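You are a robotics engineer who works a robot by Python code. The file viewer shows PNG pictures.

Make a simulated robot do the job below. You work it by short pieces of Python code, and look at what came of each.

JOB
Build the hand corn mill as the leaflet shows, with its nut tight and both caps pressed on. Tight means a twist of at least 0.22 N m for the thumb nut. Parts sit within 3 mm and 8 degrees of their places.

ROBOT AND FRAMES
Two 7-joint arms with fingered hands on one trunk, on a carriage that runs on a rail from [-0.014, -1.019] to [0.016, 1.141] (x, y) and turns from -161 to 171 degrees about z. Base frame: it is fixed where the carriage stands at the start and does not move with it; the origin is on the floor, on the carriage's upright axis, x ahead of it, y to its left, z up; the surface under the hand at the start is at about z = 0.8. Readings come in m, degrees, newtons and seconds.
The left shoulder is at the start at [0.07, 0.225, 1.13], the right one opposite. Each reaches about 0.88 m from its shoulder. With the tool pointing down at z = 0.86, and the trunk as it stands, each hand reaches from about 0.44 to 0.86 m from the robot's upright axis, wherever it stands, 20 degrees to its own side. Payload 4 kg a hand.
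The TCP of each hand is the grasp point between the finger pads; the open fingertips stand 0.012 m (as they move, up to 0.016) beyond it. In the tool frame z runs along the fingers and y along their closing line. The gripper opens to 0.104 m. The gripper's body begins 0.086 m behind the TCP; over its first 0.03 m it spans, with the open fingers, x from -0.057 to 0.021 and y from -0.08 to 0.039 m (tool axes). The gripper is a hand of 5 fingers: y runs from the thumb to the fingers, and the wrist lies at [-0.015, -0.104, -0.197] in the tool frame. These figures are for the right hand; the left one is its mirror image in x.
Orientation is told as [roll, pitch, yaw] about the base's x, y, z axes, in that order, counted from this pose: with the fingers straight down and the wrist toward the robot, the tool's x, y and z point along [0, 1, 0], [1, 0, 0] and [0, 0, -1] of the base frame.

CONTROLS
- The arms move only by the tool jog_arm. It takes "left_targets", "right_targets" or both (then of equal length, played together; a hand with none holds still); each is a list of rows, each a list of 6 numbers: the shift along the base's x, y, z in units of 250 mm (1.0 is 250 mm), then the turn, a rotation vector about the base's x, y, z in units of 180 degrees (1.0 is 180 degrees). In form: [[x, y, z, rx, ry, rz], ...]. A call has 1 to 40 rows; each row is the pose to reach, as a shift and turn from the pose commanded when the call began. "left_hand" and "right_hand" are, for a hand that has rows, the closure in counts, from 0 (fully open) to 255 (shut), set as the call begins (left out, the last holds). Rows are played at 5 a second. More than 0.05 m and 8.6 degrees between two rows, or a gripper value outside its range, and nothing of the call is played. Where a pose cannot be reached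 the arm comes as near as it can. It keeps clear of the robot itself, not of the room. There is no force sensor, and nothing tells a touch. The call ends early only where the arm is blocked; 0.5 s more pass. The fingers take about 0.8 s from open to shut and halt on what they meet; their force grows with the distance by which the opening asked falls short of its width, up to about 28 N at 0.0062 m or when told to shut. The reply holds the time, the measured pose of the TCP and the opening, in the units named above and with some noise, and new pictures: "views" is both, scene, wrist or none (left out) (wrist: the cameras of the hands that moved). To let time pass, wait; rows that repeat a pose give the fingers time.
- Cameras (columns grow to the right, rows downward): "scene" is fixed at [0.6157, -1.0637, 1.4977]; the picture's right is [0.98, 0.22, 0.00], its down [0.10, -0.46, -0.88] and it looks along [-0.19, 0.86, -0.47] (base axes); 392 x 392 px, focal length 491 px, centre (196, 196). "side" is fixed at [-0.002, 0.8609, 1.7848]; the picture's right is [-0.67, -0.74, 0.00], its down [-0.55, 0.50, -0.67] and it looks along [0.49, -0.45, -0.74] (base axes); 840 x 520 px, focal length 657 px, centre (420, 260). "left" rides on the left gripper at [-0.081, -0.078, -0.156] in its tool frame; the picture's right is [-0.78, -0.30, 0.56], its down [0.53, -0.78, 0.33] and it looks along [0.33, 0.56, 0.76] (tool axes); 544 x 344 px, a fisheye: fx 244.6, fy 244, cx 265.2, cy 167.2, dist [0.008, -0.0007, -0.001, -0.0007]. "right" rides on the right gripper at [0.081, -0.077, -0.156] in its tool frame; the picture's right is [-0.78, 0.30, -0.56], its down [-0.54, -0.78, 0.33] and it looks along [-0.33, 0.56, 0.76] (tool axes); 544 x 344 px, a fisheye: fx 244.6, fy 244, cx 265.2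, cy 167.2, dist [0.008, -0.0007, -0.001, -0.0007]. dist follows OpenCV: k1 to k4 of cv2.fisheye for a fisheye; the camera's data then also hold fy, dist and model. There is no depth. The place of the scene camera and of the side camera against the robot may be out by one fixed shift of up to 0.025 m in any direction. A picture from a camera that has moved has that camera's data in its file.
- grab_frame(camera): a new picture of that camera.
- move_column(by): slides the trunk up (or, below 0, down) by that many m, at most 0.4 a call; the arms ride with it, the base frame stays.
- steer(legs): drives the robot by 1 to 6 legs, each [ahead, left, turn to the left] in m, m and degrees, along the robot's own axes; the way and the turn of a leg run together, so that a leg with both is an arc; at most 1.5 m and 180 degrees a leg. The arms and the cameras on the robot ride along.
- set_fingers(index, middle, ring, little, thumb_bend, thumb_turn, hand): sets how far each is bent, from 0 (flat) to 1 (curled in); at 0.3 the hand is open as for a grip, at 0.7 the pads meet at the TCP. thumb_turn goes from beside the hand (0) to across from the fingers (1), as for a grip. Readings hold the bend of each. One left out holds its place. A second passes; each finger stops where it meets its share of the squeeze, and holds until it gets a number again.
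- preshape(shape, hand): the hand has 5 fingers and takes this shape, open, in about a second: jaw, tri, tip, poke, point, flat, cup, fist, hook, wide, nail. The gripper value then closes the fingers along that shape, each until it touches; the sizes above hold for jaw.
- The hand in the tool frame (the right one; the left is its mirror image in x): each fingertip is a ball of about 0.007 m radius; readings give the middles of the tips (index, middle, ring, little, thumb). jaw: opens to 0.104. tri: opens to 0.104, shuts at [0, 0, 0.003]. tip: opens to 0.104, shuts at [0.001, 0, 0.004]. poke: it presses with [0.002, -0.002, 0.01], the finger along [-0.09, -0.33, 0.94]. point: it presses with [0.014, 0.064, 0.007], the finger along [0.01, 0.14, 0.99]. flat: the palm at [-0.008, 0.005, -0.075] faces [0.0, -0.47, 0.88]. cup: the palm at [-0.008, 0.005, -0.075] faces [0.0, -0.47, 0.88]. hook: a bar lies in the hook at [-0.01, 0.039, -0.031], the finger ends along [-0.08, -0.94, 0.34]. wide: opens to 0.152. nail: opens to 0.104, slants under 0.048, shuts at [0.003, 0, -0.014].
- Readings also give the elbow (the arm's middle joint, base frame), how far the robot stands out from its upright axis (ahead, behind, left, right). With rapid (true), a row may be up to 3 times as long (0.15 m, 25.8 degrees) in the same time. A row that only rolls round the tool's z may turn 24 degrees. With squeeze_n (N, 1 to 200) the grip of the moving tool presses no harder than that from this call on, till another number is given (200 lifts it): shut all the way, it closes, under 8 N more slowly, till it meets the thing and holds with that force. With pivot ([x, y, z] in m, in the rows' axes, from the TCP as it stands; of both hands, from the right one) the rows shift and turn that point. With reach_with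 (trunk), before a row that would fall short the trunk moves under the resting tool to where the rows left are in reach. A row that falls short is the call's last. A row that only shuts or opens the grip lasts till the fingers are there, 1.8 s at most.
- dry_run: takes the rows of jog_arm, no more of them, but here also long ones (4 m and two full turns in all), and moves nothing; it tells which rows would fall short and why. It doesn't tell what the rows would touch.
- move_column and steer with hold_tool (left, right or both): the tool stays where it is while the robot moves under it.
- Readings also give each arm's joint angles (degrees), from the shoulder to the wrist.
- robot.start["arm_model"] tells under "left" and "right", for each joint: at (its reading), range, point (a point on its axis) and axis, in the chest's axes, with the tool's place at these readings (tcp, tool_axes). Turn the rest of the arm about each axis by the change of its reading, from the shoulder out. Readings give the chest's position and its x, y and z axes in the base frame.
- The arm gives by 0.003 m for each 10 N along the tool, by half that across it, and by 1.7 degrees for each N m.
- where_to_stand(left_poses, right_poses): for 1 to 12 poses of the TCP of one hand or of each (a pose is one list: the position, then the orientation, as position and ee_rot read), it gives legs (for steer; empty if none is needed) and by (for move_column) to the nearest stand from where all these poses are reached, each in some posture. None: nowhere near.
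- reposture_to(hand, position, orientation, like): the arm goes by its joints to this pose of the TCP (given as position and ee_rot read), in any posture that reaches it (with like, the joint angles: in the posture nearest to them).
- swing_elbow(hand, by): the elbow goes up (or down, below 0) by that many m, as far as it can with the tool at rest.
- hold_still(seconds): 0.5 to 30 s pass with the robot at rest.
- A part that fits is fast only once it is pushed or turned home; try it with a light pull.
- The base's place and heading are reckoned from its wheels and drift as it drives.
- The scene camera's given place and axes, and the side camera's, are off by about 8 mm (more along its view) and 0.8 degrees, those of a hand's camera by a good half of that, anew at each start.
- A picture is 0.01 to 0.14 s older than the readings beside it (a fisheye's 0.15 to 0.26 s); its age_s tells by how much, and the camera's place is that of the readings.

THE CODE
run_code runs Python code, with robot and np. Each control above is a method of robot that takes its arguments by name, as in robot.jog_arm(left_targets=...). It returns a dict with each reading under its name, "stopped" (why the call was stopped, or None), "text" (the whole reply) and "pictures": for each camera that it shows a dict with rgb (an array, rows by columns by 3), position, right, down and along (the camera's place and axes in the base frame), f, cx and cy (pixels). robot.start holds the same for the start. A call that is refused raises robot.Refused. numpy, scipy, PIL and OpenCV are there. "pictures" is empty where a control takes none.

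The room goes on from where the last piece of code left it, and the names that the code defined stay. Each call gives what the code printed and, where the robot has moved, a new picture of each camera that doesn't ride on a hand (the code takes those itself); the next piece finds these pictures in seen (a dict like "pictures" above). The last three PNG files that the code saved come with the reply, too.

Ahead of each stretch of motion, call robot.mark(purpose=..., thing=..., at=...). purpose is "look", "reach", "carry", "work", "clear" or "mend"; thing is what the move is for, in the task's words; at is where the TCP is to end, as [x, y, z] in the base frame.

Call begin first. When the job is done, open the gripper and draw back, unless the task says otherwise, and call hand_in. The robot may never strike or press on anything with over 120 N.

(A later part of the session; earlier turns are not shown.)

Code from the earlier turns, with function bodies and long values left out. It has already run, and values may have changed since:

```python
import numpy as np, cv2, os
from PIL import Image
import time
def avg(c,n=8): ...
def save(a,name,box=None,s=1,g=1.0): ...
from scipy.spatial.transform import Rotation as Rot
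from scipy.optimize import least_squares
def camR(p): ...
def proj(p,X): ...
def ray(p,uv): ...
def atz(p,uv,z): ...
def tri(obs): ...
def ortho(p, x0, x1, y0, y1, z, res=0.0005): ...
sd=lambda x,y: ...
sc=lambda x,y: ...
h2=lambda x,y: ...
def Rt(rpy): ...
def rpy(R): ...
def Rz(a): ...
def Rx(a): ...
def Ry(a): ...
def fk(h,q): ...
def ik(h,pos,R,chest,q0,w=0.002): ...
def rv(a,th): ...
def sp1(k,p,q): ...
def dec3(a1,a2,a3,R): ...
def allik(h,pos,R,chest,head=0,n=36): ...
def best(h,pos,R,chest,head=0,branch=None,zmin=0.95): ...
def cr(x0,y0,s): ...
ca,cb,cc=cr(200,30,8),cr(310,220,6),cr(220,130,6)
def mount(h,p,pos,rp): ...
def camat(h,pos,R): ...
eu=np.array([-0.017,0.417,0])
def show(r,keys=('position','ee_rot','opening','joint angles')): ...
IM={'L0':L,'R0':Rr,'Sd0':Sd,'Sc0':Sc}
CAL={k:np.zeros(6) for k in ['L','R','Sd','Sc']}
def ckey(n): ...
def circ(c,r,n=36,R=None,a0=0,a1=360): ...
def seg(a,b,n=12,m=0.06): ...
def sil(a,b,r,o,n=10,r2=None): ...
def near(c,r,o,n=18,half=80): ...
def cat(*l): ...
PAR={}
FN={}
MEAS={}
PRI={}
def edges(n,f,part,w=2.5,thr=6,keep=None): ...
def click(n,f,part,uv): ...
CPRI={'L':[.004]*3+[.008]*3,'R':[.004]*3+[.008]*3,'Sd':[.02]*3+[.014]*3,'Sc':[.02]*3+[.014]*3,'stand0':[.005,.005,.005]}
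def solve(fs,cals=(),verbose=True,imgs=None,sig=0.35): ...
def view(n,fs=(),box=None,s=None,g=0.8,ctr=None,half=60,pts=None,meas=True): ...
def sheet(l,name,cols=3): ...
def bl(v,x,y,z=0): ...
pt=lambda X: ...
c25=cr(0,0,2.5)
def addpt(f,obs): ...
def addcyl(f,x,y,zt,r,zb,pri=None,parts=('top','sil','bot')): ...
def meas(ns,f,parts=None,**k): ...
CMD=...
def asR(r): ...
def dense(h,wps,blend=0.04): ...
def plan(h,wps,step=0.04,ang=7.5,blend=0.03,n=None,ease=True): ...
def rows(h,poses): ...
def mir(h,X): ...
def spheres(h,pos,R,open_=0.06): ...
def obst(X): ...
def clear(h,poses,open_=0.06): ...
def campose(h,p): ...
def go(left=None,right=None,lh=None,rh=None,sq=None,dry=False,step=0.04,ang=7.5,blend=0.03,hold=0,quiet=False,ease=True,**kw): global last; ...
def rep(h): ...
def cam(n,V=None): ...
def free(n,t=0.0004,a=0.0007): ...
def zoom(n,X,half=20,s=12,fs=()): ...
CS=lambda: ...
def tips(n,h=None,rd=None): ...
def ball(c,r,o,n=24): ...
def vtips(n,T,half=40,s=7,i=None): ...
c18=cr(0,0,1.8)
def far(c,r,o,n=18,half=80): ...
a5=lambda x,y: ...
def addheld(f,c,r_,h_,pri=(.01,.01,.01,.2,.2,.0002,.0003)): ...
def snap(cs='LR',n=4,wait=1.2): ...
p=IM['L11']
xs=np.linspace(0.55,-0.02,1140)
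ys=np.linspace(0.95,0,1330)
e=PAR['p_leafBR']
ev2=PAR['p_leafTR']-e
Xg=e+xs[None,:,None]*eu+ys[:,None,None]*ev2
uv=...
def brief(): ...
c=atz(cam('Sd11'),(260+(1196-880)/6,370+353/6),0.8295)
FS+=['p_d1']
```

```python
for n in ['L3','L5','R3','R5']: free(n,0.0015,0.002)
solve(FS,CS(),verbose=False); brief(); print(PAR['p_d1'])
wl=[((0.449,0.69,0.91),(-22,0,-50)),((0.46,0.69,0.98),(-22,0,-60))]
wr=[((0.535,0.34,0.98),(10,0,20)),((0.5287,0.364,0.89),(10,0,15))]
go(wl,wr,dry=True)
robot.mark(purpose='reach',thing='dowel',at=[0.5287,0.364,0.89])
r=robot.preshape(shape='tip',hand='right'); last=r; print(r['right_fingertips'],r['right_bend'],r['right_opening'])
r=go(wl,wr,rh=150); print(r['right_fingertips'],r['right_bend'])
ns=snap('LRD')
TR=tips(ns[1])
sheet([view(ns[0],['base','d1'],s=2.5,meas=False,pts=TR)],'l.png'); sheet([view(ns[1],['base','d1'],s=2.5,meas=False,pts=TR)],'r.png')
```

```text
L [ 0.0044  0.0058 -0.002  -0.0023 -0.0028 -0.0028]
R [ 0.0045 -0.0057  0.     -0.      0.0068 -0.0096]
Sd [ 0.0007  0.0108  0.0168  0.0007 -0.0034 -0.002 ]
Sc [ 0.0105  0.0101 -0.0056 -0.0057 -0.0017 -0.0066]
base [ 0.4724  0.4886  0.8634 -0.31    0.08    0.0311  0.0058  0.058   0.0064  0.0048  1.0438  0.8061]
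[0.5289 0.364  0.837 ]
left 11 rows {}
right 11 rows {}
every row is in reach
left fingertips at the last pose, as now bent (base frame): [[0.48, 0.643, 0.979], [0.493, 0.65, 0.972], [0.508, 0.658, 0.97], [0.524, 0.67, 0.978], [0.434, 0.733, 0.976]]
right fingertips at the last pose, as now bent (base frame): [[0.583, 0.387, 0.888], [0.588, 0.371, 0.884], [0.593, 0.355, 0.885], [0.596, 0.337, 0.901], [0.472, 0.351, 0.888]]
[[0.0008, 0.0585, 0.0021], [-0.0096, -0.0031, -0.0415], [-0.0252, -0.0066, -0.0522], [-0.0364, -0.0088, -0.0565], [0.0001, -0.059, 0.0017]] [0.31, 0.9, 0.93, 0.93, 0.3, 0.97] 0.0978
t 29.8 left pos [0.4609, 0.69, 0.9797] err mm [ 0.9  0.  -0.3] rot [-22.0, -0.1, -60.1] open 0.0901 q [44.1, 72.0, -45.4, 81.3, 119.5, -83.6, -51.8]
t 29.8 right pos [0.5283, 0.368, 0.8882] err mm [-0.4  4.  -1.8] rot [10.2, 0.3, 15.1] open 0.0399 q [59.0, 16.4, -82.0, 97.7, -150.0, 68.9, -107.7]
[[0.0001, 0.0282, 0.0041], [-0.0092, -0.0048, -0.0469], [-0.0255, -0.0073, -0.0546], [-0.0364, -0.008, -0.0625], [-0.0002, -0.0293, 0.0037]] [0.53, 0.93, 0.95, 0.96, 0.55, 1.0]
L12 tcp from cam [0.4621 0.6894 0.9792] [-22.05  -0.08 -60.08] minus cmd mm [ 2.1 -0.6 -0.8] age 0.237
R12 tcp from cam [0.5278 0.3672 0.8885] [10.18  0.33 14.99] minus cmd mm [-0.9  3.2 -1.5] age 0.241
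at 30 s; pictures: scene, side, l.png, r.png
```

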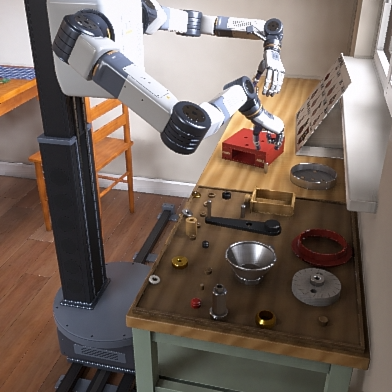

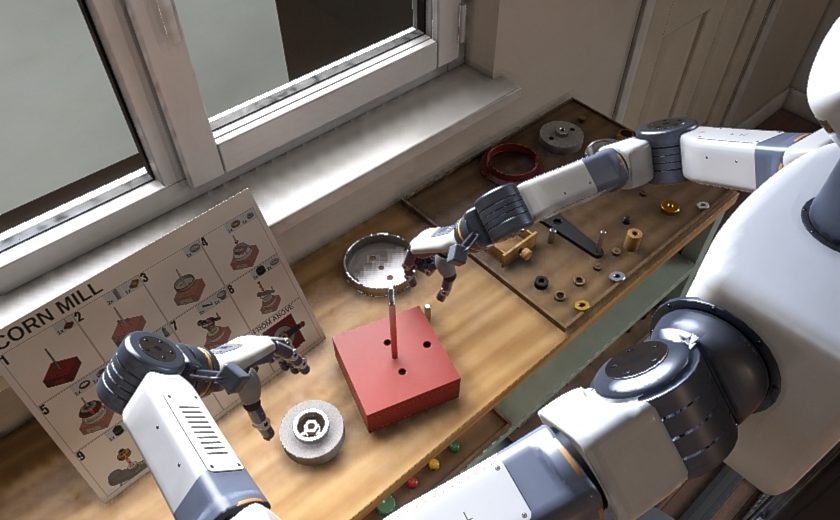

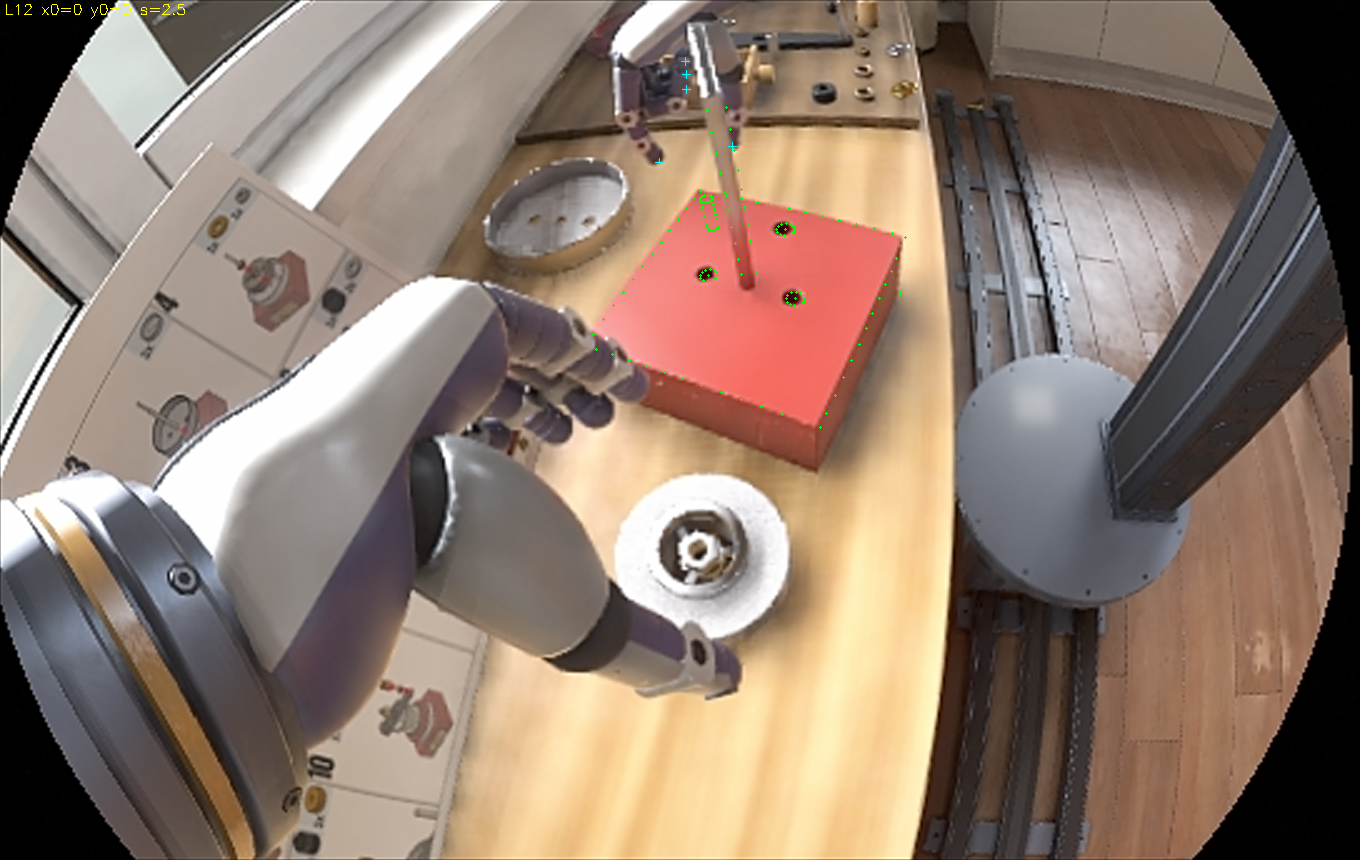

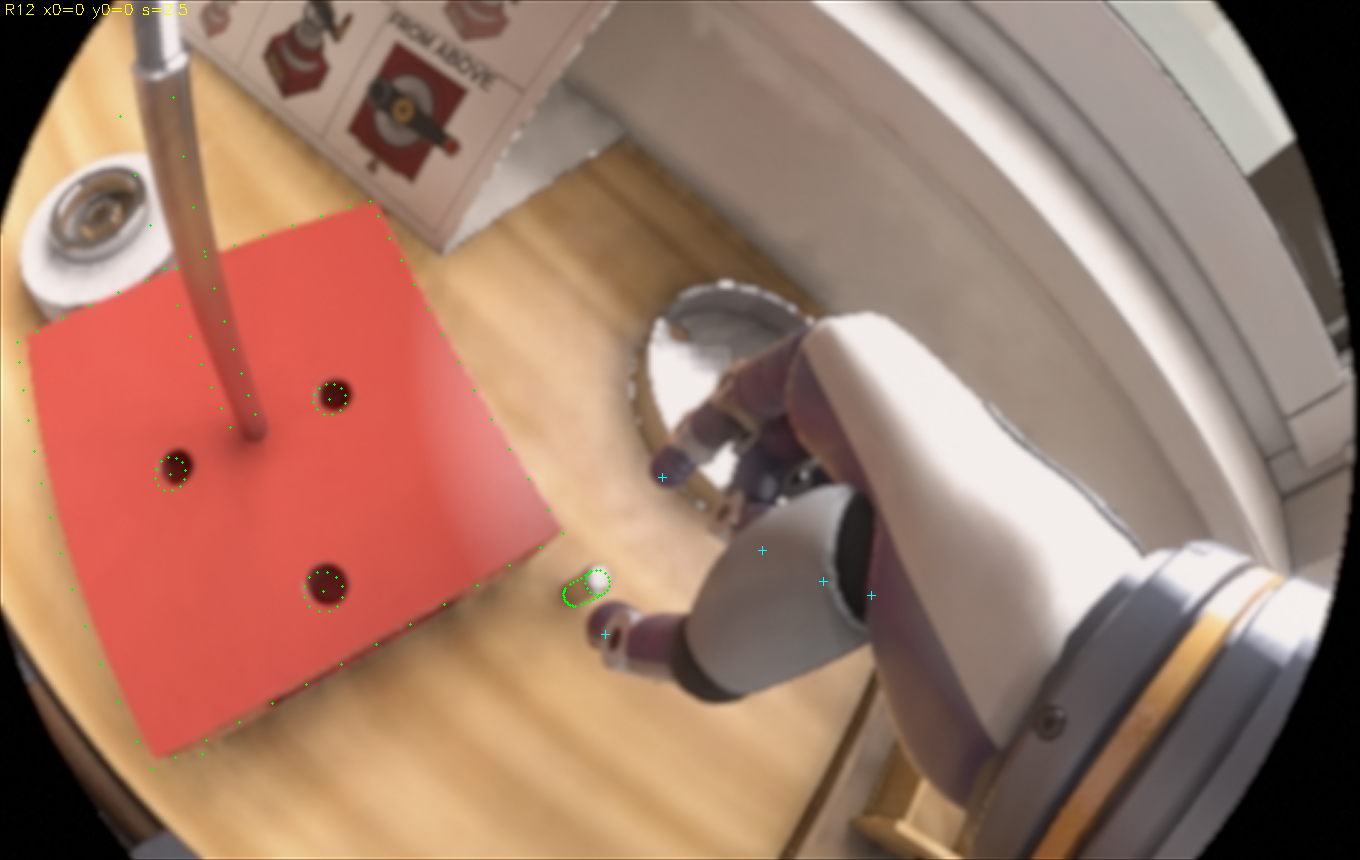

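```python
free('L12'); free('R12')
for k,uv in dict(h1c=(335,395),h2c=(177,466),h3c=(327,583)).items(): click('R12','base',k,c25(*uv))
click('R12','p_d1','p',c25(598,580)); click('R12','p_leafBR','p',c25(443,255))
meas(['L12'],'base',['h1','h2','h3','F','Lf'],w=2); meas(['L12'],'base',['B','Rt'],w=2,keep=lambda uv,P:uv[0]>262 or uv[1]<125)
solve(FS,CS(),sig=0.7,verbose=False)
meas(['R12'],'base',['h1','h2','h3','F','Lf','B','Rt','rod'],w=2.5); meas(['L12'],'base',['h1','h2','h3','F','Lf','rod'],w=1.5)
meas(['L12'],'runner4',['top'],w=2,keep=lambda uv,P:uv[1]<232 or uv[0]>290); meas(['Sd12'],'runner4',['top','bot'],w=2)
for k in [('Sd11','runner4','top'),('Sd11','runner4','bot')]: MEAS.pop(k)
solve(FS,CS())
sheet([view('R12',['base'],box=(0,0,260,310),s=3),view('L12',['base','runner4'],box=(220,0,380,270),s=3.5)],'a.png',2)
```

```text
calL [ 0.0033  0.0048 -0.0022 -0.0028  0.0007 -0.002 ] +- [0.7933 0.9713 0.8542 0.9771 0.8999 0.9843]
calR [ 0.0051 -0.0043 -0.003   0.0019  0.0111 -0.0089] +- [0.9283 0.9687 0.8602 1.1904 0.9063 1.1028]
calSd [-0.0017  0.0113  0.0157  0.0024 -0.0009  0.0007] +- [1.4345 1.8858 1.2512 1.4112 1.1546 1.0556]
calSc [ 0.0071  0.0089 -0.0099 -0.0064  0.0004 -0.0046] +- [2.5459 2.7008 2.929  1.5724 1.5545 1.5647]
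calstand0 [ 0.0004  0.0016 -0.0028] +- [0.5736 0.7483 0.9302]
calstand1 [-0.001   0.     -0.0032] +- [0.6452 0.7009 0.9497]
calL0 [-0.0001  0.0001  0.0001  0.0001  0.     -0.    ] +- [0.3727 0.3731 0.3145 0.6362 0.6216 0.6508]
calR0 [ 0.0001 -0.0001  0.     -0.0001 -0.0001 -0.0001] +- [0.3729 0.3733 0.3637 0.6404 0.6614 0.6485]
calL1 [-0.0001  0.0001 -0.0004  0.0005  0.     -0.0002] +- [0.3737 0.3734 0.3533 0.6232 0.6442 0.6435]
calR1 [ 0.0001 -0.0001  0.0002  0.0001  0.0001 -0.0003] +- [0.3725 0.3731 0.346  0.6391 0.6455 0.651 ]
calL2 [-0.0002 -0.0005  0.0005 -0.0003 -0.0002 -0.0007] +- [0.3481 0.3394 0.2902 0.6058 0.6506 0.5762]
calR2 [ 0.0002  0.0004 -0.0007 -0.0002 -0.0001 -0.001 ] +- [0.3305 0.3369 0.3079 0.6223 0.6396 0.6014]
calL3 [-0.0004 -0.0021  0.0006 -0.0007 -0.0025 -0.001 ] +- [0.5811 0.5565 0.5648 1.4288 1.7563 1.2777]
calL5 [-0.0004 -0.0013 -0.0008 -0.0006  0.0008  0.0024] +- [0.5778 0.575  0.5968 1.4986 1.6669 1.1475]
calR5 [-0.0004  0.0009 -0.0009 -0.0007  0.0003  0.0001] +- [0.8073 0.8309 0.9453 1.743  1.7979 1.9572]
calR3 [ 0.0013 -0.0004 -0.0007  0.0015 -0.001   0.0023] +- [0.7951 0.7962 0.8703 1.5523 1.6231 1.4247]
calL11 [ 0.0012  0.0005  0.0004  0.0004 -0.0011 -0.0003] +- [0.2923 0.3039 0.3024 0.6206 0.623  0.5805]
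calL12 [-0.0006 -0.0001 -0.0007  0.0002  0.0017  0.0011] +- [0.3188 0.327  0.3135 0.6189 0.6231 0.6026]
calR12 [-0.0005 -0.0002  0.0007  0.0001 -0.      0.0011] +- [0.3422 0.339  0.3196 0.6506 0.6371 0.6411]
p_crankhole [0.5203 0.0102 0.8222] +- [0.9164 0.7827 1.3954]
p_bed [ 0.6934 -0.2099  0.8454] +- [1.1448 1.0727 1.4829]
p_spacer [0.4367 0.1571 0.8241] +- [0.829  0.6901 1.3502]
p_pan [0.6782 0.3484 0.8052] +- [0.8284 0.7044 1.4888]
p_pan2 [0.7088 0.3443 0.8069] +- [0.8763 0.7229 1.6234]
p_pan3 [0.6467 0.352  0.8056] +- [0.8165 0.6946 1.4175]
p_sleeve [ 0.505  -0.3346  0.8864] +- [1.2603 1.2356 1.4865]
p_grip [ 0.382  -0.0494  0.8513] +- [1.0048 0.9394 1.3677]
p_leafTR [0.766  0.5352 1.0656] +- [1.0525 0.8133 1.3305]
p_leafBR [0.6177 0.528  0.8044] +- [0.8022 0.6885 1.3738]
p_brassw [0.3508 0.1432 0.8194] +- [0.8757 1.0427 1.7163]
p_ringA [0.394  0.1534 0.8172] +- [0.8455 0.7504 1.4074]
p_ringB [0.3928 0.0981 0.8176] +- [0.8771 0.8577 1.411 ]
p_washB [0.3503 0.039  0.8199] +- [0.9369 1.1823 1.6162]
p_washA [ 0.5794 -0.0746  0.8141] +- [1.0283 0.9788 1.5402]
p_nut [ 0.3892 -0.1942  0.8273] +- [1.1303 1.2277 1.4356]
p_d2 [0.4979 0.0573 0.845 ] +- [0.9314 0.8542 1.4048]
base [ 0.4734  0.4879  0.8639 -0.3149  0.0801  0.0311  0.0058  0.058   0.0065  0.0048  1.0448  0.8066] +- [0.6796 0.5828 1.1865 1.306  0.0904 0.0675 0.044  0.1087 0.0598 0.0388 1.3074 1.4927]
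runner [0.4275 0.2962 0.828  0.0501 0.8032] +- [0.7387 0.6044 1.2264 0.0645 1.269 ]
runner2 [0.4972 0.2693 0.828  0.0502 0.8015] +- [0.7835 0.6581 1.3506 0.1434 1.4283]
runner4 [0.4794 0.6555 0.8292 0.0499 0.803 ] +- [0.737  0.6428 1.1558 0.0943 1.1987]
p_d1 [0.5294 0.3627 0.8368] +- [0.7943 0.6582 1.4648]
{'Sd0': (140, 0.14), 'Sc0': (34, 0.13), 'L0': (161, 0.13), 'L1': (154, 0.14), 'R1': (107, 0.24), 'R0': (20, 0.15), 'Sd1': (113, 0.13), 'Sc1': (160, 0.14), 'L2': (104, 0.18), 'R2': (97, 0.21), 'L3': (57, 0.19), 'L5': (47, 0.15), 'R3': (83, 0.16), 'R5': (55, 0.22), 'L11': (131, 0.17), 'R12': (111, 0.19), 'L12': (132, 0.14), 'Sd12': (62, 0.17)}
at 30 s; pictures: a.png
```

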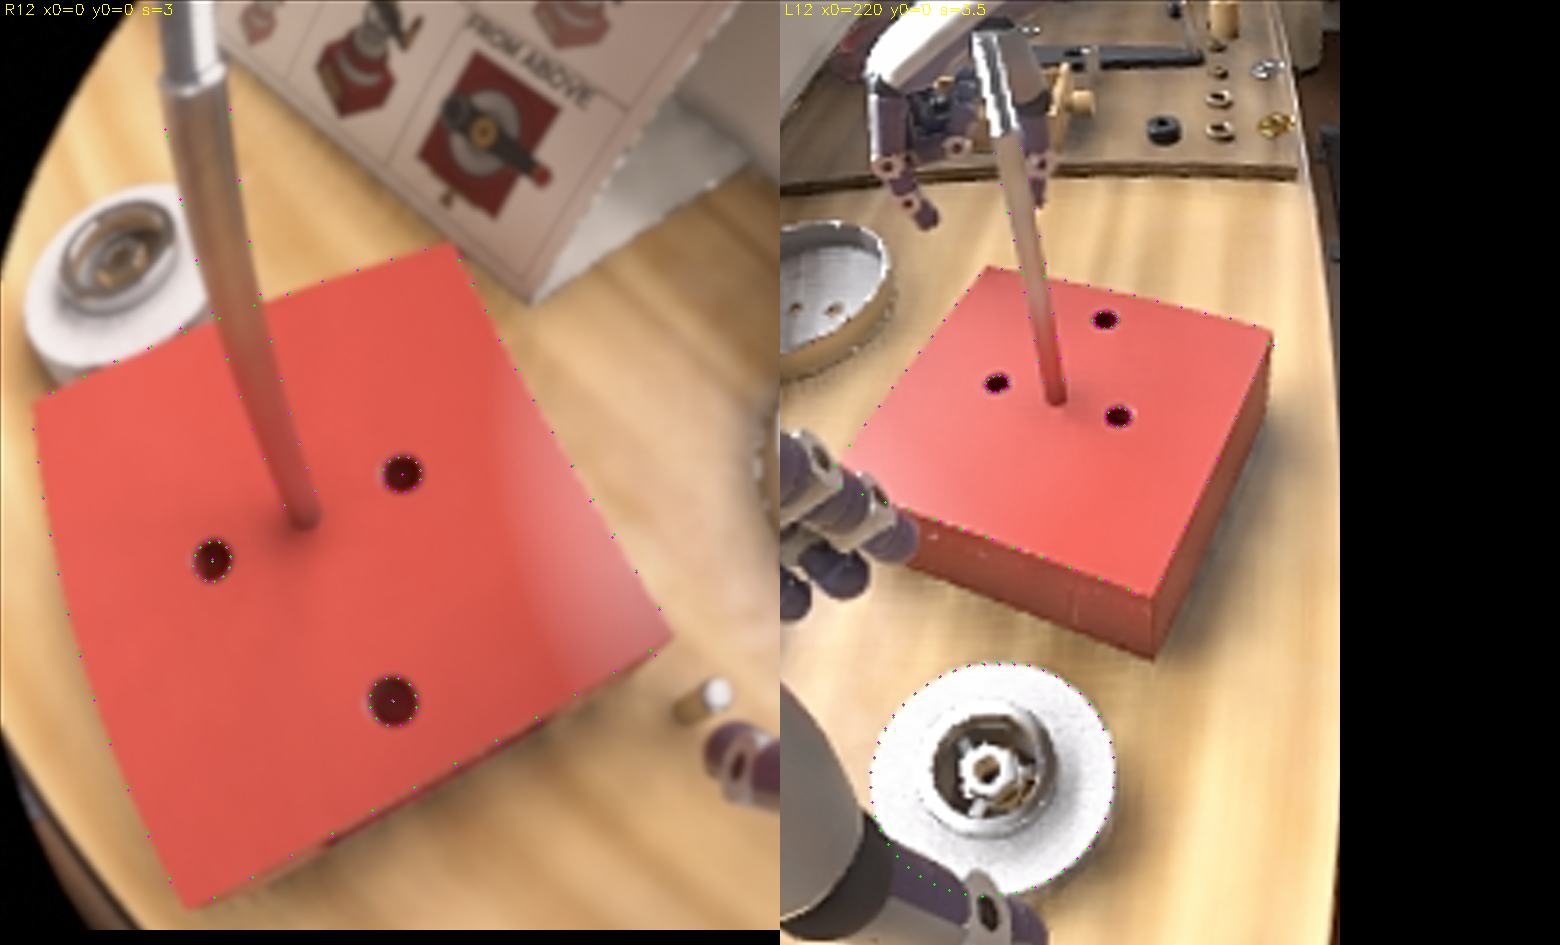

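```python
for n in ['L2','R2','L11','L12','R12']: free(n,0.0007,0.0012)
solve(FS,CS(),verbose=False); brief()
def hcam(n):
    s=CAL.pop(n,None); p=cam(n)
    if s is not None: CAL[n]=s
    return p
def sync(n,rot=False):
    h={'L':'left','R':'right'}[n[0]]; p,R=campose(h,IM[n]); CMD[h]=(p,R if rot else CMD[h][1])
def intool(n,X):
    h={'L':'left','R':'right'}[n[0]]; p,R=campose(h,IM[n]); return (np.array(X)-p)@R
d=atz(hcam('R12'),c25(598,580),PAR['p_d1'][2]); print(d,PAR['p_d1'])
sync('R12')
tgt=np.array([d[0]+0.0002,d[1]-0.0007,0.8335])
robot.mark(purpose='reach',thing='dowel',at=tgt.tolist())
r=go(right=[(tgt,None)],step=0.02,rh=175,hold=1); print(r['right_fingertips'])
ns=snap('R'); TR=tips(ns[0])
sheet([view(ns[0],['d1'],ctr=tgt,half=45,s=10,meas=False,pts=TR)],'a.png')
```

```text
L [ 0.0032  0.0048 -0.0022 -0.0025  0.     -0.0018]
R [ 0.0053 -0.0049 -0.0027  0.0015  0.0103 -0.009 ]
Sd [-0.0022  0.0105  0.0157  0.0018 -0.0008  0.0007]
Sc [ 0.007   0.0089 -0.0091 -0.0062  0.0007 -0.0045]
base [ 0.4738  0.4881  0.8641 -0.3145  0.0801  0.0311  0.0058  0.058   0.0065  0.0048  1.0449  0.8068]
[0.5291 0.3628 0.837 ] [0.5297 0.3629 0.837 ]
t 31.1 right pos [0.5291, 0.3606, 0.8352] err mm [-0.2 -1.5  1.7] rot [10.2, 0.2, 15.2] open 0.0335 q [55.1, 16.5, -84.8, 92.6, -154.3, 62.2, -107.2]
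[[-0.0003, 0.0227, 0.0038], [-0.0092, -0.0048, -0.0469], [-0.0255, -0.0073, -0.0546], [-0.0362, -0.0072, -0.0609], [-0.0003, -0.0242, 0.0023]]
R13 tcp from cam [0.5291 0.3604 0.8345] [10.22  0.1  15.08] minus cmd mm [-0.1 -1.7  1. ] age 0.235
at 31 s; pictures: scene, side, a.png
```

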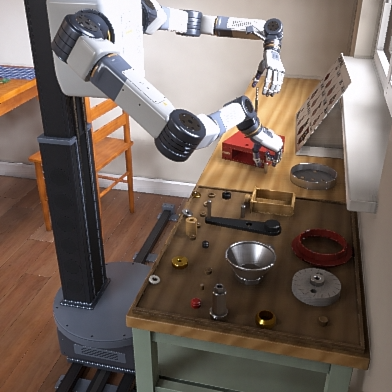

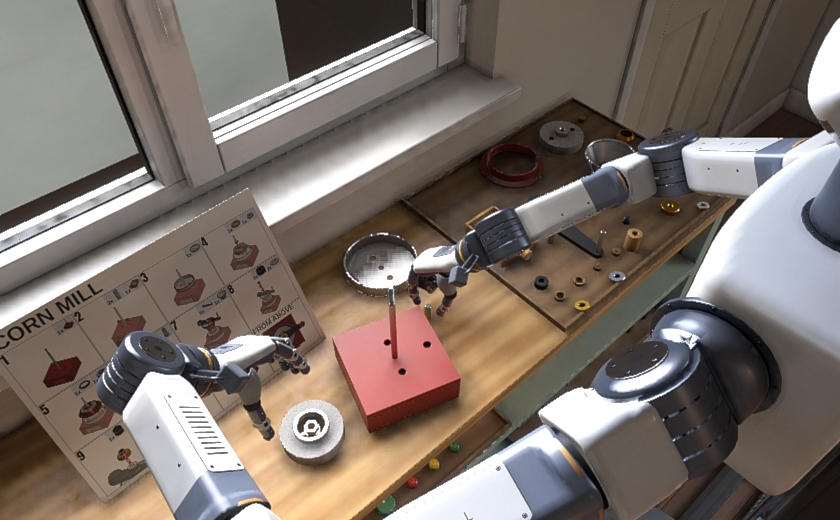

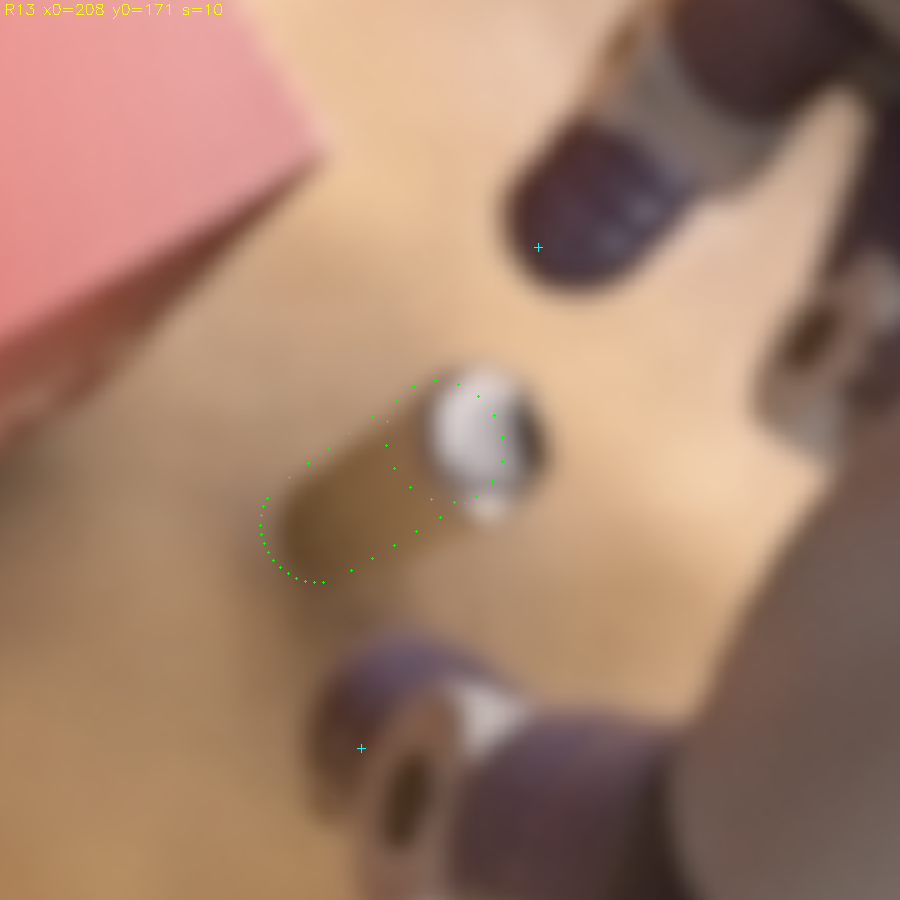

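```python
d=atz(hcam('R13'),cr(208,171,10)(481,437),PAR['p_d1'][2]); print(d,intool('R13',d))
r=go(right=[(CMD['right'][0]+[0,0.002,-0.001],None)])
r=go(right=[(CMD['right'][0],None)],rh=255,sq=8); print(r['right_fingertips'])
ns=snap('R'); TR=tips(ns[0]); v1=view(ns[0],box=(208,171,298,261),s=8,pts=TR)
robot.mark(purpose='carry',thing='dowel',at=[0.5034,0.4785,0.90])
r=go(right=[(CMD['right'][0]+[0,0,0.075],None)],step=0.02); print(r['right_fingertips'])
ns=snap('LR'); TR=tips(ns[1])
sheet([v1,view(ns[1],box=(208,171,298,261),s=8,pts=TR),view(ns[0],ctr=TR[0],half=45,s=8,pts=TR)],'a.png')
```

```text
[0.5305 0.362  0.837 ] [ 0.0016  0.0017 -0.0022]
t 31.6 right pos [0.5297, 0.3621, 0.8352] err mm [ 0.4 -2.   2.7] rot [10.2, 0.2, 15.1] open 0.0337 q [55.1, 16.2, -84.8, 92.3, -154.3, 62.2, -107.2]
t 33.5 right pos [0.5297, 0.3623, 0.835] err mm [ 0.4 -1.8  2.5] rot [10.2, 0.2, 15.1] open 0.0042 q [55.1, 16.2, -84.9, 92.2, -154.4, 62.2, -107.2]
[[0.0009, 0.0086, 0.0046], [-0.009, -0.0037, -0.0519], [-0.0253, -0.0064, -0.0602], [-0.0362, -0.008, -0.066], [-0.0006, -0.0131, 0.0028]]
R14 tcp from cam [0.5293 0.3625 0.8335] [10.22  0.09 15.12] minus cmd mm [ 0.  -1.6  1. ] age 0.247
t 35.1 right pos [0.5309, 0.3616, 0.9074] err mm [ 1.6 -2.5 -0.1] rot [10.2, 0.2, 15.1] open 0.0055 q [60.5, 17.4, -80.8, 99.4, -148.0, 70.4, -108.5]
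[[0.0013, 0.0078, 0.0047], [-0.0089, -0.0021, -0.0584], [-0.0248, -0.0052, -0.0648], [-0.0368, -0.0048, -0.0703], [-0.0006, -0.0131, 0.0028]]
L15 tcp from cam [0.4619 0.6894 0.9793] [-22.06  -0.1  -60.08] minus cmd mm [ 1.9 -0.6 -0.7] age 0.24
R15 tcp from cam [0.5304 0.3609 0.9093] [10.2   0.21 15.08] minus cmd mm [ 1.1 -3.2  1.8] age 0.244
at 35 s; pictures: scene, side
```

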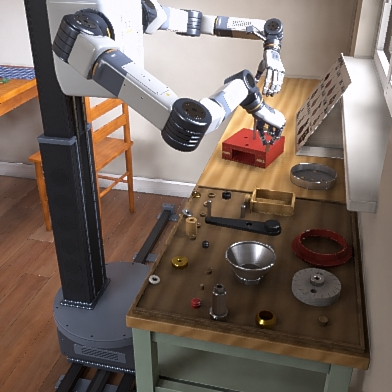

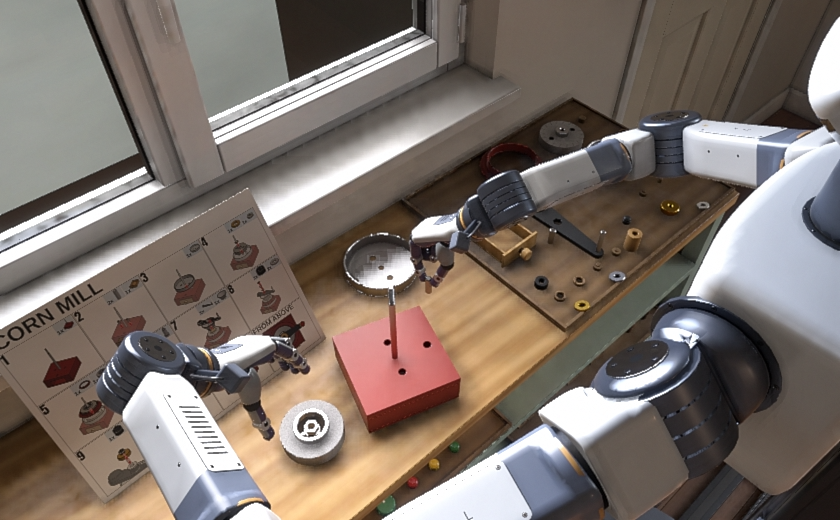

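```python
sheet([view('R14',box=(218,181,298,261),s=7,pts=tips('R14')),view('R15',box=(218,181,298,261),s=7,pts=TR),view('L15',ctr=TR[0],half=40,s=7,pts=TR)],'b.png')
```

```text
at 35 s; pictures: b.png
```

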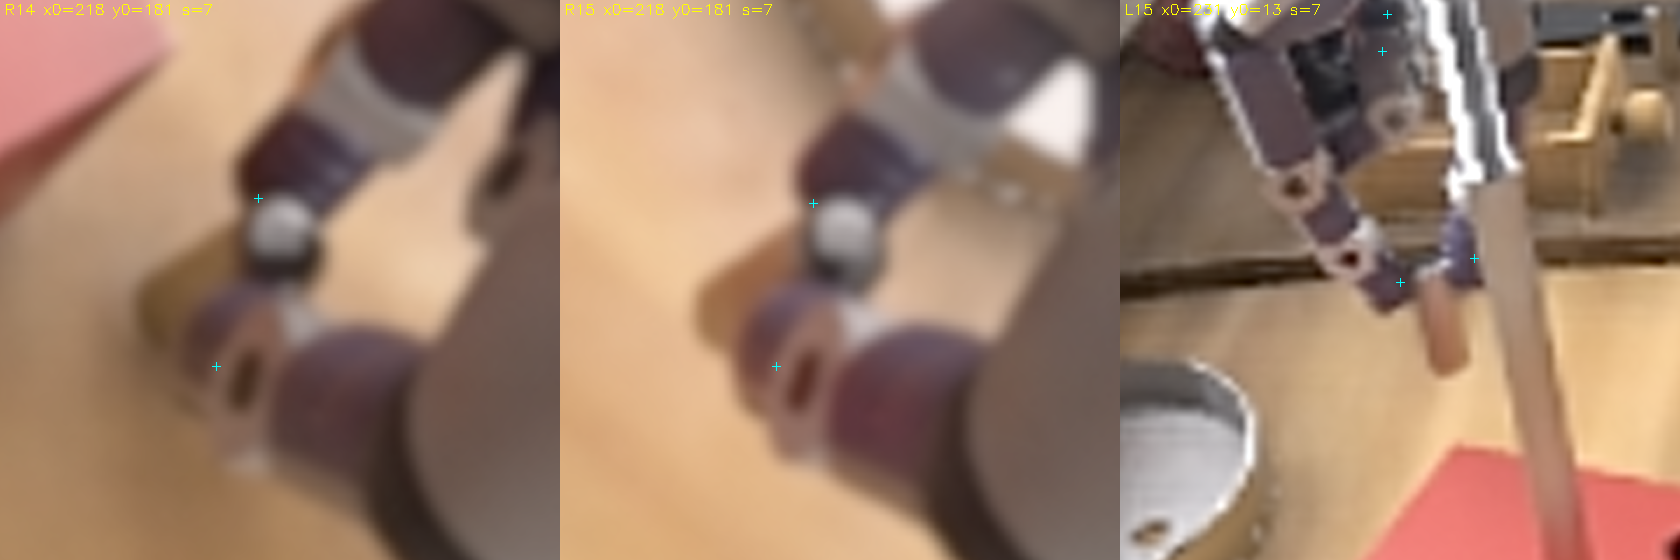

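```python
def sheet(l,name,cols=3):
    h=max(a.shape[0] for a in l); w=max(a.shape[1] for a in l); cols=min(cols,len(l)); rows_=-(-len(l)//cols); o=np.zeros((rows_*h,cols*w,3),np.uint8)
    for i,a in enumerate(l): o[i//cols*h:i//cols*h+a.shape[0],i%cols*w:i%cols*w+a.shape[1]]=a
    f=min(1,1900/max(o.shape[:2]))
    if f<1: print('sheet scaled',f); o=cv2.resize(o,None,fx=f,fy=f,interpolation=cv2.INTER_AREA)
    Image.fromarray(o).save(name)
z7=cr(218,181,7); zl=cr(251,13,7)
T,e=tri([(hcam('R15'),z7(843-560,243)),(hcam('L15'),zl(1436-1120,275))]); B,e2=tri([(hcam('R15'),z7(735-560,316)),(hcam('L15'),zl(1447-1120,364))])
print(T,e,B,e2,np.linalg.norm(T-B),intool('R15',T),intool('R15',B))
h1=bl(PAR['base'],PAR['base'][5],0); h2_=bl(PAR['base'],-PAR['base'][5],0); print(h1,h2_)
sync('R15')
Rg=Rt((10,0,45)); bt=intool('R15',B); tgt=h1+[0,0,0.007]-Rg@bt; print(tgt)
wr=[(tgt+[0.004,-0.02,0.012],(10,0,43)),(tgt,Rg)]
print(clear('right',plan('right',wr),0.012))
r=go(right=wr,step=0.03,hold=1)
ns=snap('LRD')
sheet([view(n,['base'],ctr=h1+[0,0,0.012],half=h,s=s,meas=False) for n,h,s in zip(ns,(30,45,30),(10,7,10))],'a.png')
```

```text
[0.5074 0.3648 0.9151] [np.float64(0.020974704088195587), np.float64(0.02097470408819038)] [0.5085 0.3633 0.8817] [np.float64(0.01940010956926869), np.float64(0.019400109569265658)] 0.03341444205971276 [ 0.0106 -0.0211 -0.0039] [ 0.003  -0.0204  0.0287]
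[0.5034 0.4785 0.8641] [0.4442 0.4978 0.8641]
[0.5234 0.4873 0.8988]
{'rod': (0.02, 5, 2), 'base': (0.024, 5, 18)}
t 36.8 right pos [0.5249, 0.4891, 0.8996] err mm [1.5 1.8 0.8] rot [10.5, 0.1, 45.1] open 0.0055 q [65.1, 0.4, -84.4, 75.8, -127.7, 52.4, -142.6]
L16 tcp from cam [0.4619 0.6893 0.9793] [-22.05  -0.1  -60.1 ] minus cmd mm [ 1.9 -0.7 -0.7] age 0.237
R16 tcp from cam [0.5246 0.489  0.8997] [10.53  0.07 45.07] minus cmd mm [1.2 1.7 0.9] age 0.241
at 37 s; pictures: scene, side, a.png
```

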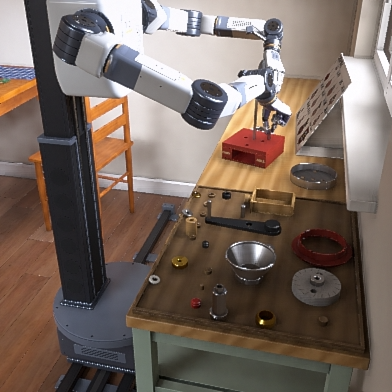

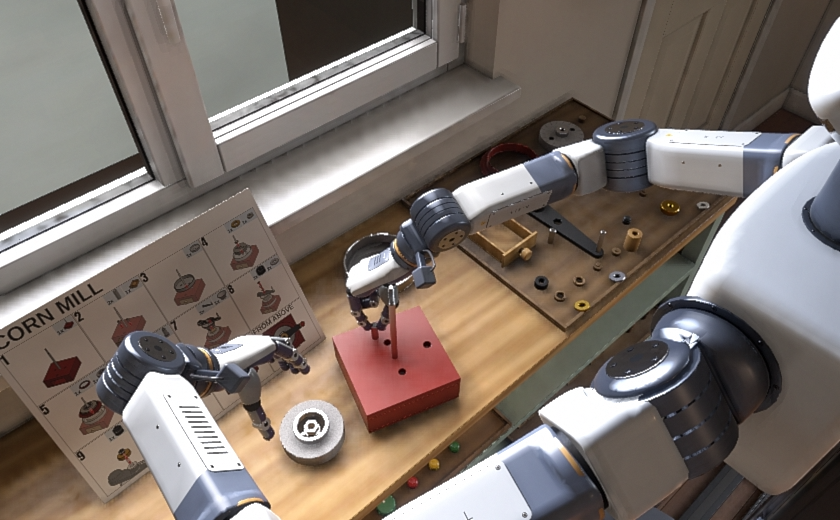

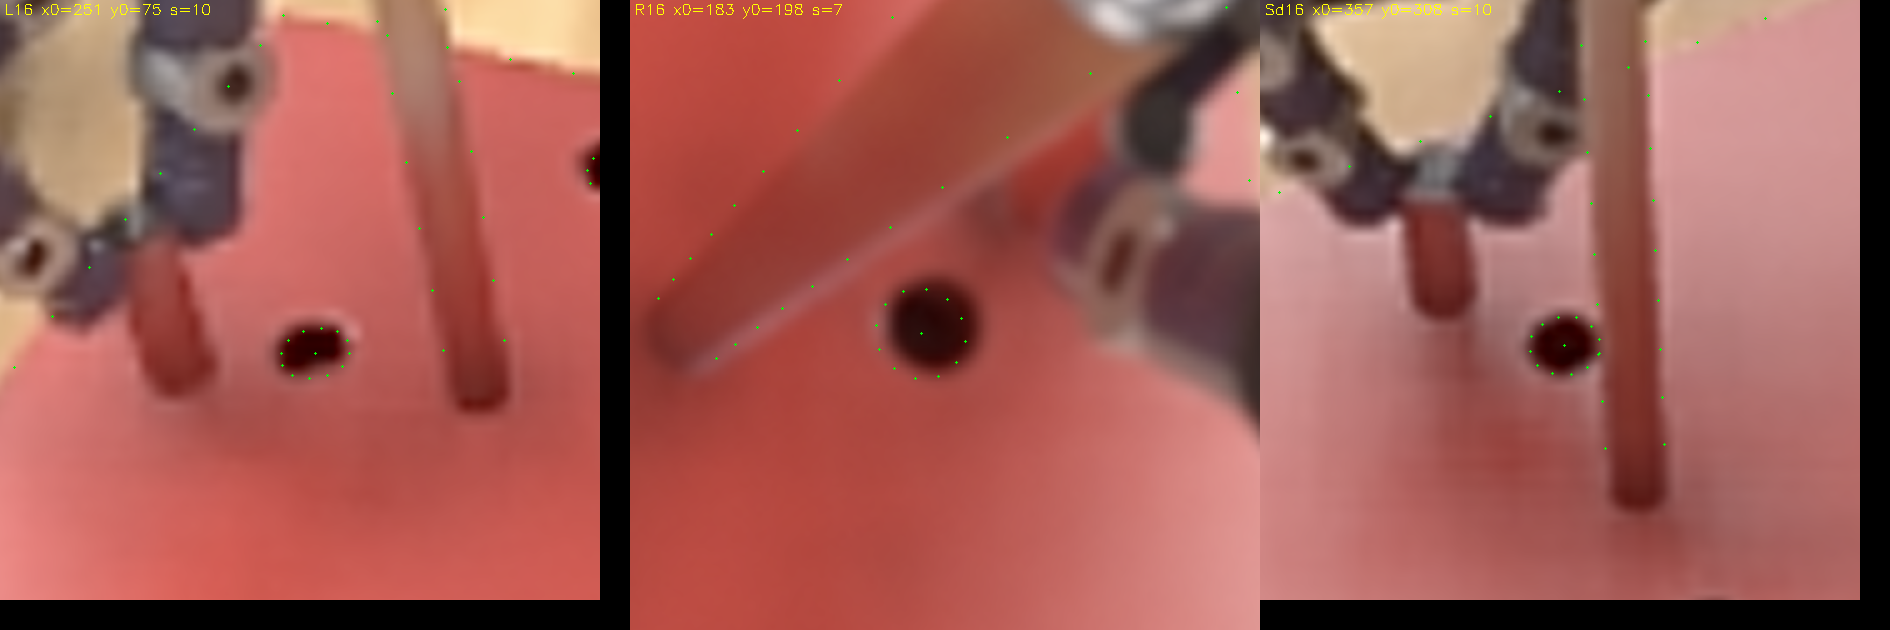

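```python
_view=view; VM={}
def view(n,fs=(),box=None,s=None,g=0.8,ctr=None,half=60,pts=None,meas=True):
    p=cam(n); Hh,Ww=p['rgb'].shape[:2]
    if ctr is not None:
        u,v=np.round(proj(p,ctr)[0]).astype(int); box=(u-half,v-half,u+half,v+half)
    box=box or (0,0,Ww,Hh); s=s or max(1,int(1000/max(box[2]-box[0],box[3]-box[1])))
    a=_view(n,fs,box,s,g,None,half,pts,meas); VM[id(a)]=(n,box,s); return a
SH={}
def sheet(l,name,cols=3):
    h=max(a.shape[0] for a in l); w=max(a.shape[1] for a in l); cols=min(cols,len(l)); rows_=-(-len(l)//cols); o=np.zeros((rows_*h,cols*w,3),np.uint8)
    for i,a in enumerate(l): o[i//cols*h:i//cols*h+a.shape[0],i%cols*w:i%cols*w+a.shape[1]]=a
    f=min(1,1900/max(o.shape[:2]))
    if f<1: o=cv2.resize(o,None,fx=f,fy=f,interpolation=cv2.INTER_AREA)
    SH[name]=([VM.get(id(a)) for a in l],w,h,cols,f); Image.fromarray(o).save(name)
def pk(x,y,name='a.png'):
    l,w,h,cols,f=SH[name]; x=(x+.5)/f; y=(y+.5)/f; n,box,s=l[int(y//h)*cols+int(x//w)]
    return n,(box[0]+(x%w)/s-.5,box[1]+(y%h)/s-.5)
def ptri(*l,name='a.png',hand=False):
    X,e=tri([((hcam if hand else cam)(n),uv) for n,uv in [pk(*q,name=name) for q in l]]); print('tri',X,'res mm',np.round(np.array(e)*1000,1)); return X
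def regist(ns,fs=None,t=0.001,a=0.002):
    for n in ns:
        if n[0] in 'LR': free(n,t,a)
    ks=[n for n in ns if n in CAL]; ms=[k for k in MEAS if k[0] in ks and k[1] in (fs or FS)]
    def f(x):
        V={'cal'+n:x[6*i:6*i+6] for i,n in enumerate(ks)}; C={n:cam(n,V) for n in ks}; out=[]
        for k in ms:
            i,m,nn=MEAS[k]; P,_=FN[k[1]][k[2]](PAR[k[1]],C[k[0]]['position']); out.append(((proj(C[k[0]],P[i])-m)*nn).sum(1))
        e=np.concatenate(out)/0.35; return np.r_[np.sign(e)*np.sqrt(2*np.log1p(e*e/2)),x/np.concatenate([CPRI[n] for n in ks])]
    s=least_squares(f,np.concatenate([CAL[n] for n in ks]),x_scale=1e-3)
    for i,n in enumerate(ks): CAL[n]=s.x[6*i:6*i+6]; print('reg',n,np.round(CAL[n]*1000,1))
# free rod: bottom centre, tilt(2), radius, length
def axis(v): return Rot.from_rotvec([v[3],v[4],0]).as_matrix()
def addrod(f,b,r_,l_,tilt=(0,0),pri=(.01,.01,.01,.1,.1,.0002,.0003),span=(0.002,0.02)):
    PAR[f]=np.r_[b,tilt,r_,l_]; PRI[f]=(PAR[f].copy(),np.array(pri))
    def bot(v,o):
        a=np.degrees(np.arctan2(o[1]-v[1],o[0]-v[0])); return circ(v[:3]+axis(v)[:,2]*0.0004,v[5]-0.0003,8,axis(v),a-45,a+58)
    FN[f]={'sil':lambda v,o:sil(v[:3]+axis(v)[:,2]*span[0],v[:3]+axis(v)[:,2]*span[1],v[5],o,7),'bot':bot,'top':lambda v,o:pt(v[:3]+axis(v)[:,2]*v[6]),'b':lambda v,o:pt(v[:3])}
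for n in ['L16','R16']: meas([n],'base',['h1','h2','h3','F','Lf','B'],w=3)
regist(['L16','R16'])
for n in ['L16','R16']: meas([n],'base',['h1','h2','h3','F','Lf','B'],w=1.5)
regist(['L16','R16'])
B=tri([(cam('L16'),cr(251,75,10)(178,372)),(cam('Sd16'),cr(357,308,10)(1443-1260,297))]); print(B)
addrod('dH',B[0],0.005,0.034)
for w in (2,1.2):
    meas(['L16','Sd16'],'dH',['sil','bot'],w=w,thr=4); solve(['dH'])
sheet([view(n,['dH','base'],ctr=B[0]+[0,0,0.012],half=30,s=10) for n in ['L16','R16','Sd16']],'a.png')
print(intool('R16',PAR['dH'][:3]))
```

```text
reg L16 [ 0.1 -0.3 -1.   0.8  0.4 -1.7]
reg R16 [-0.9  0.6 -2.9 -2.4  1.4 -5.8]
reg L16 [ 0.1 -0.3 -1.   0.8  0.2 -2. ]
reg R16 [-0.8  0.5 -2.9 -2.3  1.6 -5.7]
(array([0.5225, 0.4887, 0.8687]), [np.float64(0.0006643476533399903), np.float64(0.0006643476533403691)])
dH [ 0.5227  0.4883  0.8679 -0.0512 -0.0318  0.0055  0.034 ] +- [ 0.4582  0.5263  0.6176 42.5998 37.7187  0.1028  0.3   ]
{'L16': (22, 0.15), 'Sd16': (22, 0.07)}
dH [ 0.5227  0.4882  0.8679 -0.0498 -0.0241  0.0055  0.034 ] +- [ 0.4562  0.5185  0.6272 40.0293 36.2001  0.1015  0.3   ]
{'L16': (22, 0.17), 'Sd16': (22, 0.05)}
[-0.0051 -0.0018  0.0314]
at 37 s; pictures: a.png
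```

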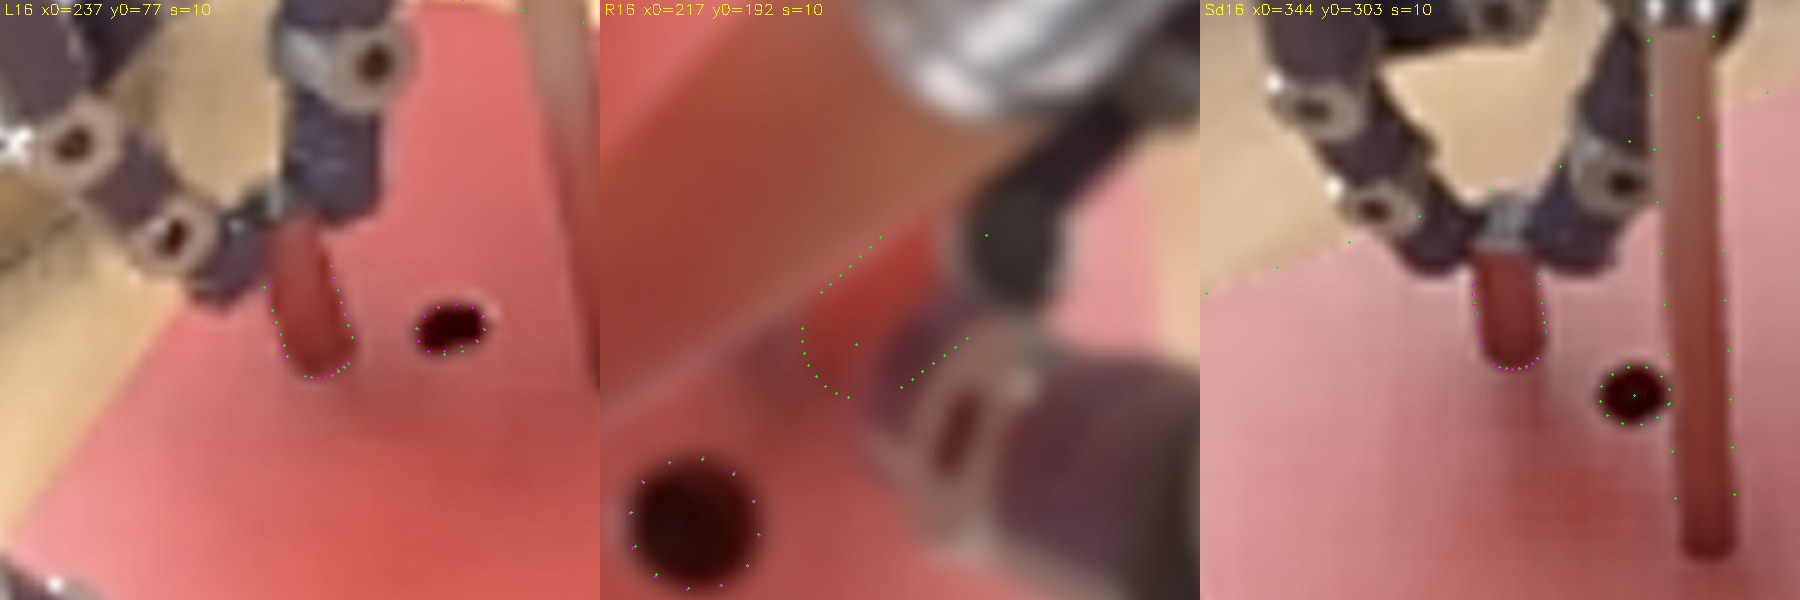

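```python
for k in ['L','R']: CAL['I'+k]=np.zeros(3); CPRI['I'+k]=[0.005,1.0,1.0]
_cam=cam
def cam(n,V=None):
    p=_cam(n,V); k='I'+n[0]
    if k in CAL:
        c=(V or {}).get('cal'+k,CAL[k]); p.update(f=p['f']*(1+c[0]),fy=p['fy']*(1+c[0]),cx=p['cx']+c[1],cy=p['cy']+c[2])
    return p
meas(['R16'],'base',['Rt'],w=2,keep=lambda uv,P:uv[1]<190); meas(['R16'],'base',['rod'],w=3,keep=lambda uv,P:P[2]<0.96)
free('R16',0.0007,0.0012); free('L16',0.0007,0.0012)
t=time.time(); solve(FS,CS(),verbose=False); print(time.time()-t); brief()
for k in CAL:
    if k[0] in 'LRI' and len(k)>1: print(k,np.round(CAL[k]*1000,1))
solve(['dH'])
sheet([view('R16',['base'],s=2.5)],'a.png')
```

```text
199.72726726531982
L [ 0.0022  0.0049 -0.0029 -0.0007  0.0023 -0.0011]
R [ 0.0041 -0.0043 -0.0005 -0.0005  0.0134 -0.0071]
Sd [-0.0029  0.0099  0.0167  0.0013 -0.0006  0.0015]
Sc [ 0.0061  0.0101 -0.0071 -0.0052  0.0016 -0.0043]
base [ 0.4742  0.4884  0.8643 -0.3142  0.08    0.0311  0.0058  0.0581  0.0065  0.0048  1.045   0.8069]
L0 [ 0.   0.   0.2  0.1 -0.1  0.1]
R0 [-0.  -0.  -0.1 -0.1  0.1 -0.1]
L1 [-0.1  0.1 -0.2  0.2  0.  -0.2]
R1 [ 0.  -0.1  0.2  0.1  0.1 -0.2]
L2 [-0.4 -0.4  0.8  0.2 -0.5 -1. ]
R2 [ 0.4  0.8 -0.7 -0.6 -0.1 -1.3]
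L3 [-0.2 -2.   0.4 -0.9 -2.4 -1.4]
L5 [-0.3 -1.2 -0.8 -0.6  1.2  1.9]
R5 [-0.2  0.9 -0.7 -0.6  0.1  0.1]
R3 [ 1.4 -0.3 -0.6  1.3 -1.3  2.1]
L11 [ 1.4  0.8  0.8  0.4 -1.2 -0.7]
L12 [-0.6  0.  -0.7 -0.1  2.5  2.7]
R12 [-0.5 -0.4  2.2  0.1 -1.3  3.4]
L16 [-0.1 -0.1 -0.7  0.6  0.2 -0.8]
R16 [-0.3 -0.2 -1.4 -0.3  0.9 -2.3]
IL [   3.1  127.9 -388.5]
IR [ -4.2 316.1 493.1]
dH [ 0.5231  0.4883  0.8679 -0.0479 -0.0217  0.0055  0.034 ] +- [ 0.4561  0.5183  0.6269 40.0786 36.2409  0.1015  0.3   ]
{'L16': (22, 0.17), 'Sd16': (22, 0.06)}
at 37 s; pictures: a.png
```

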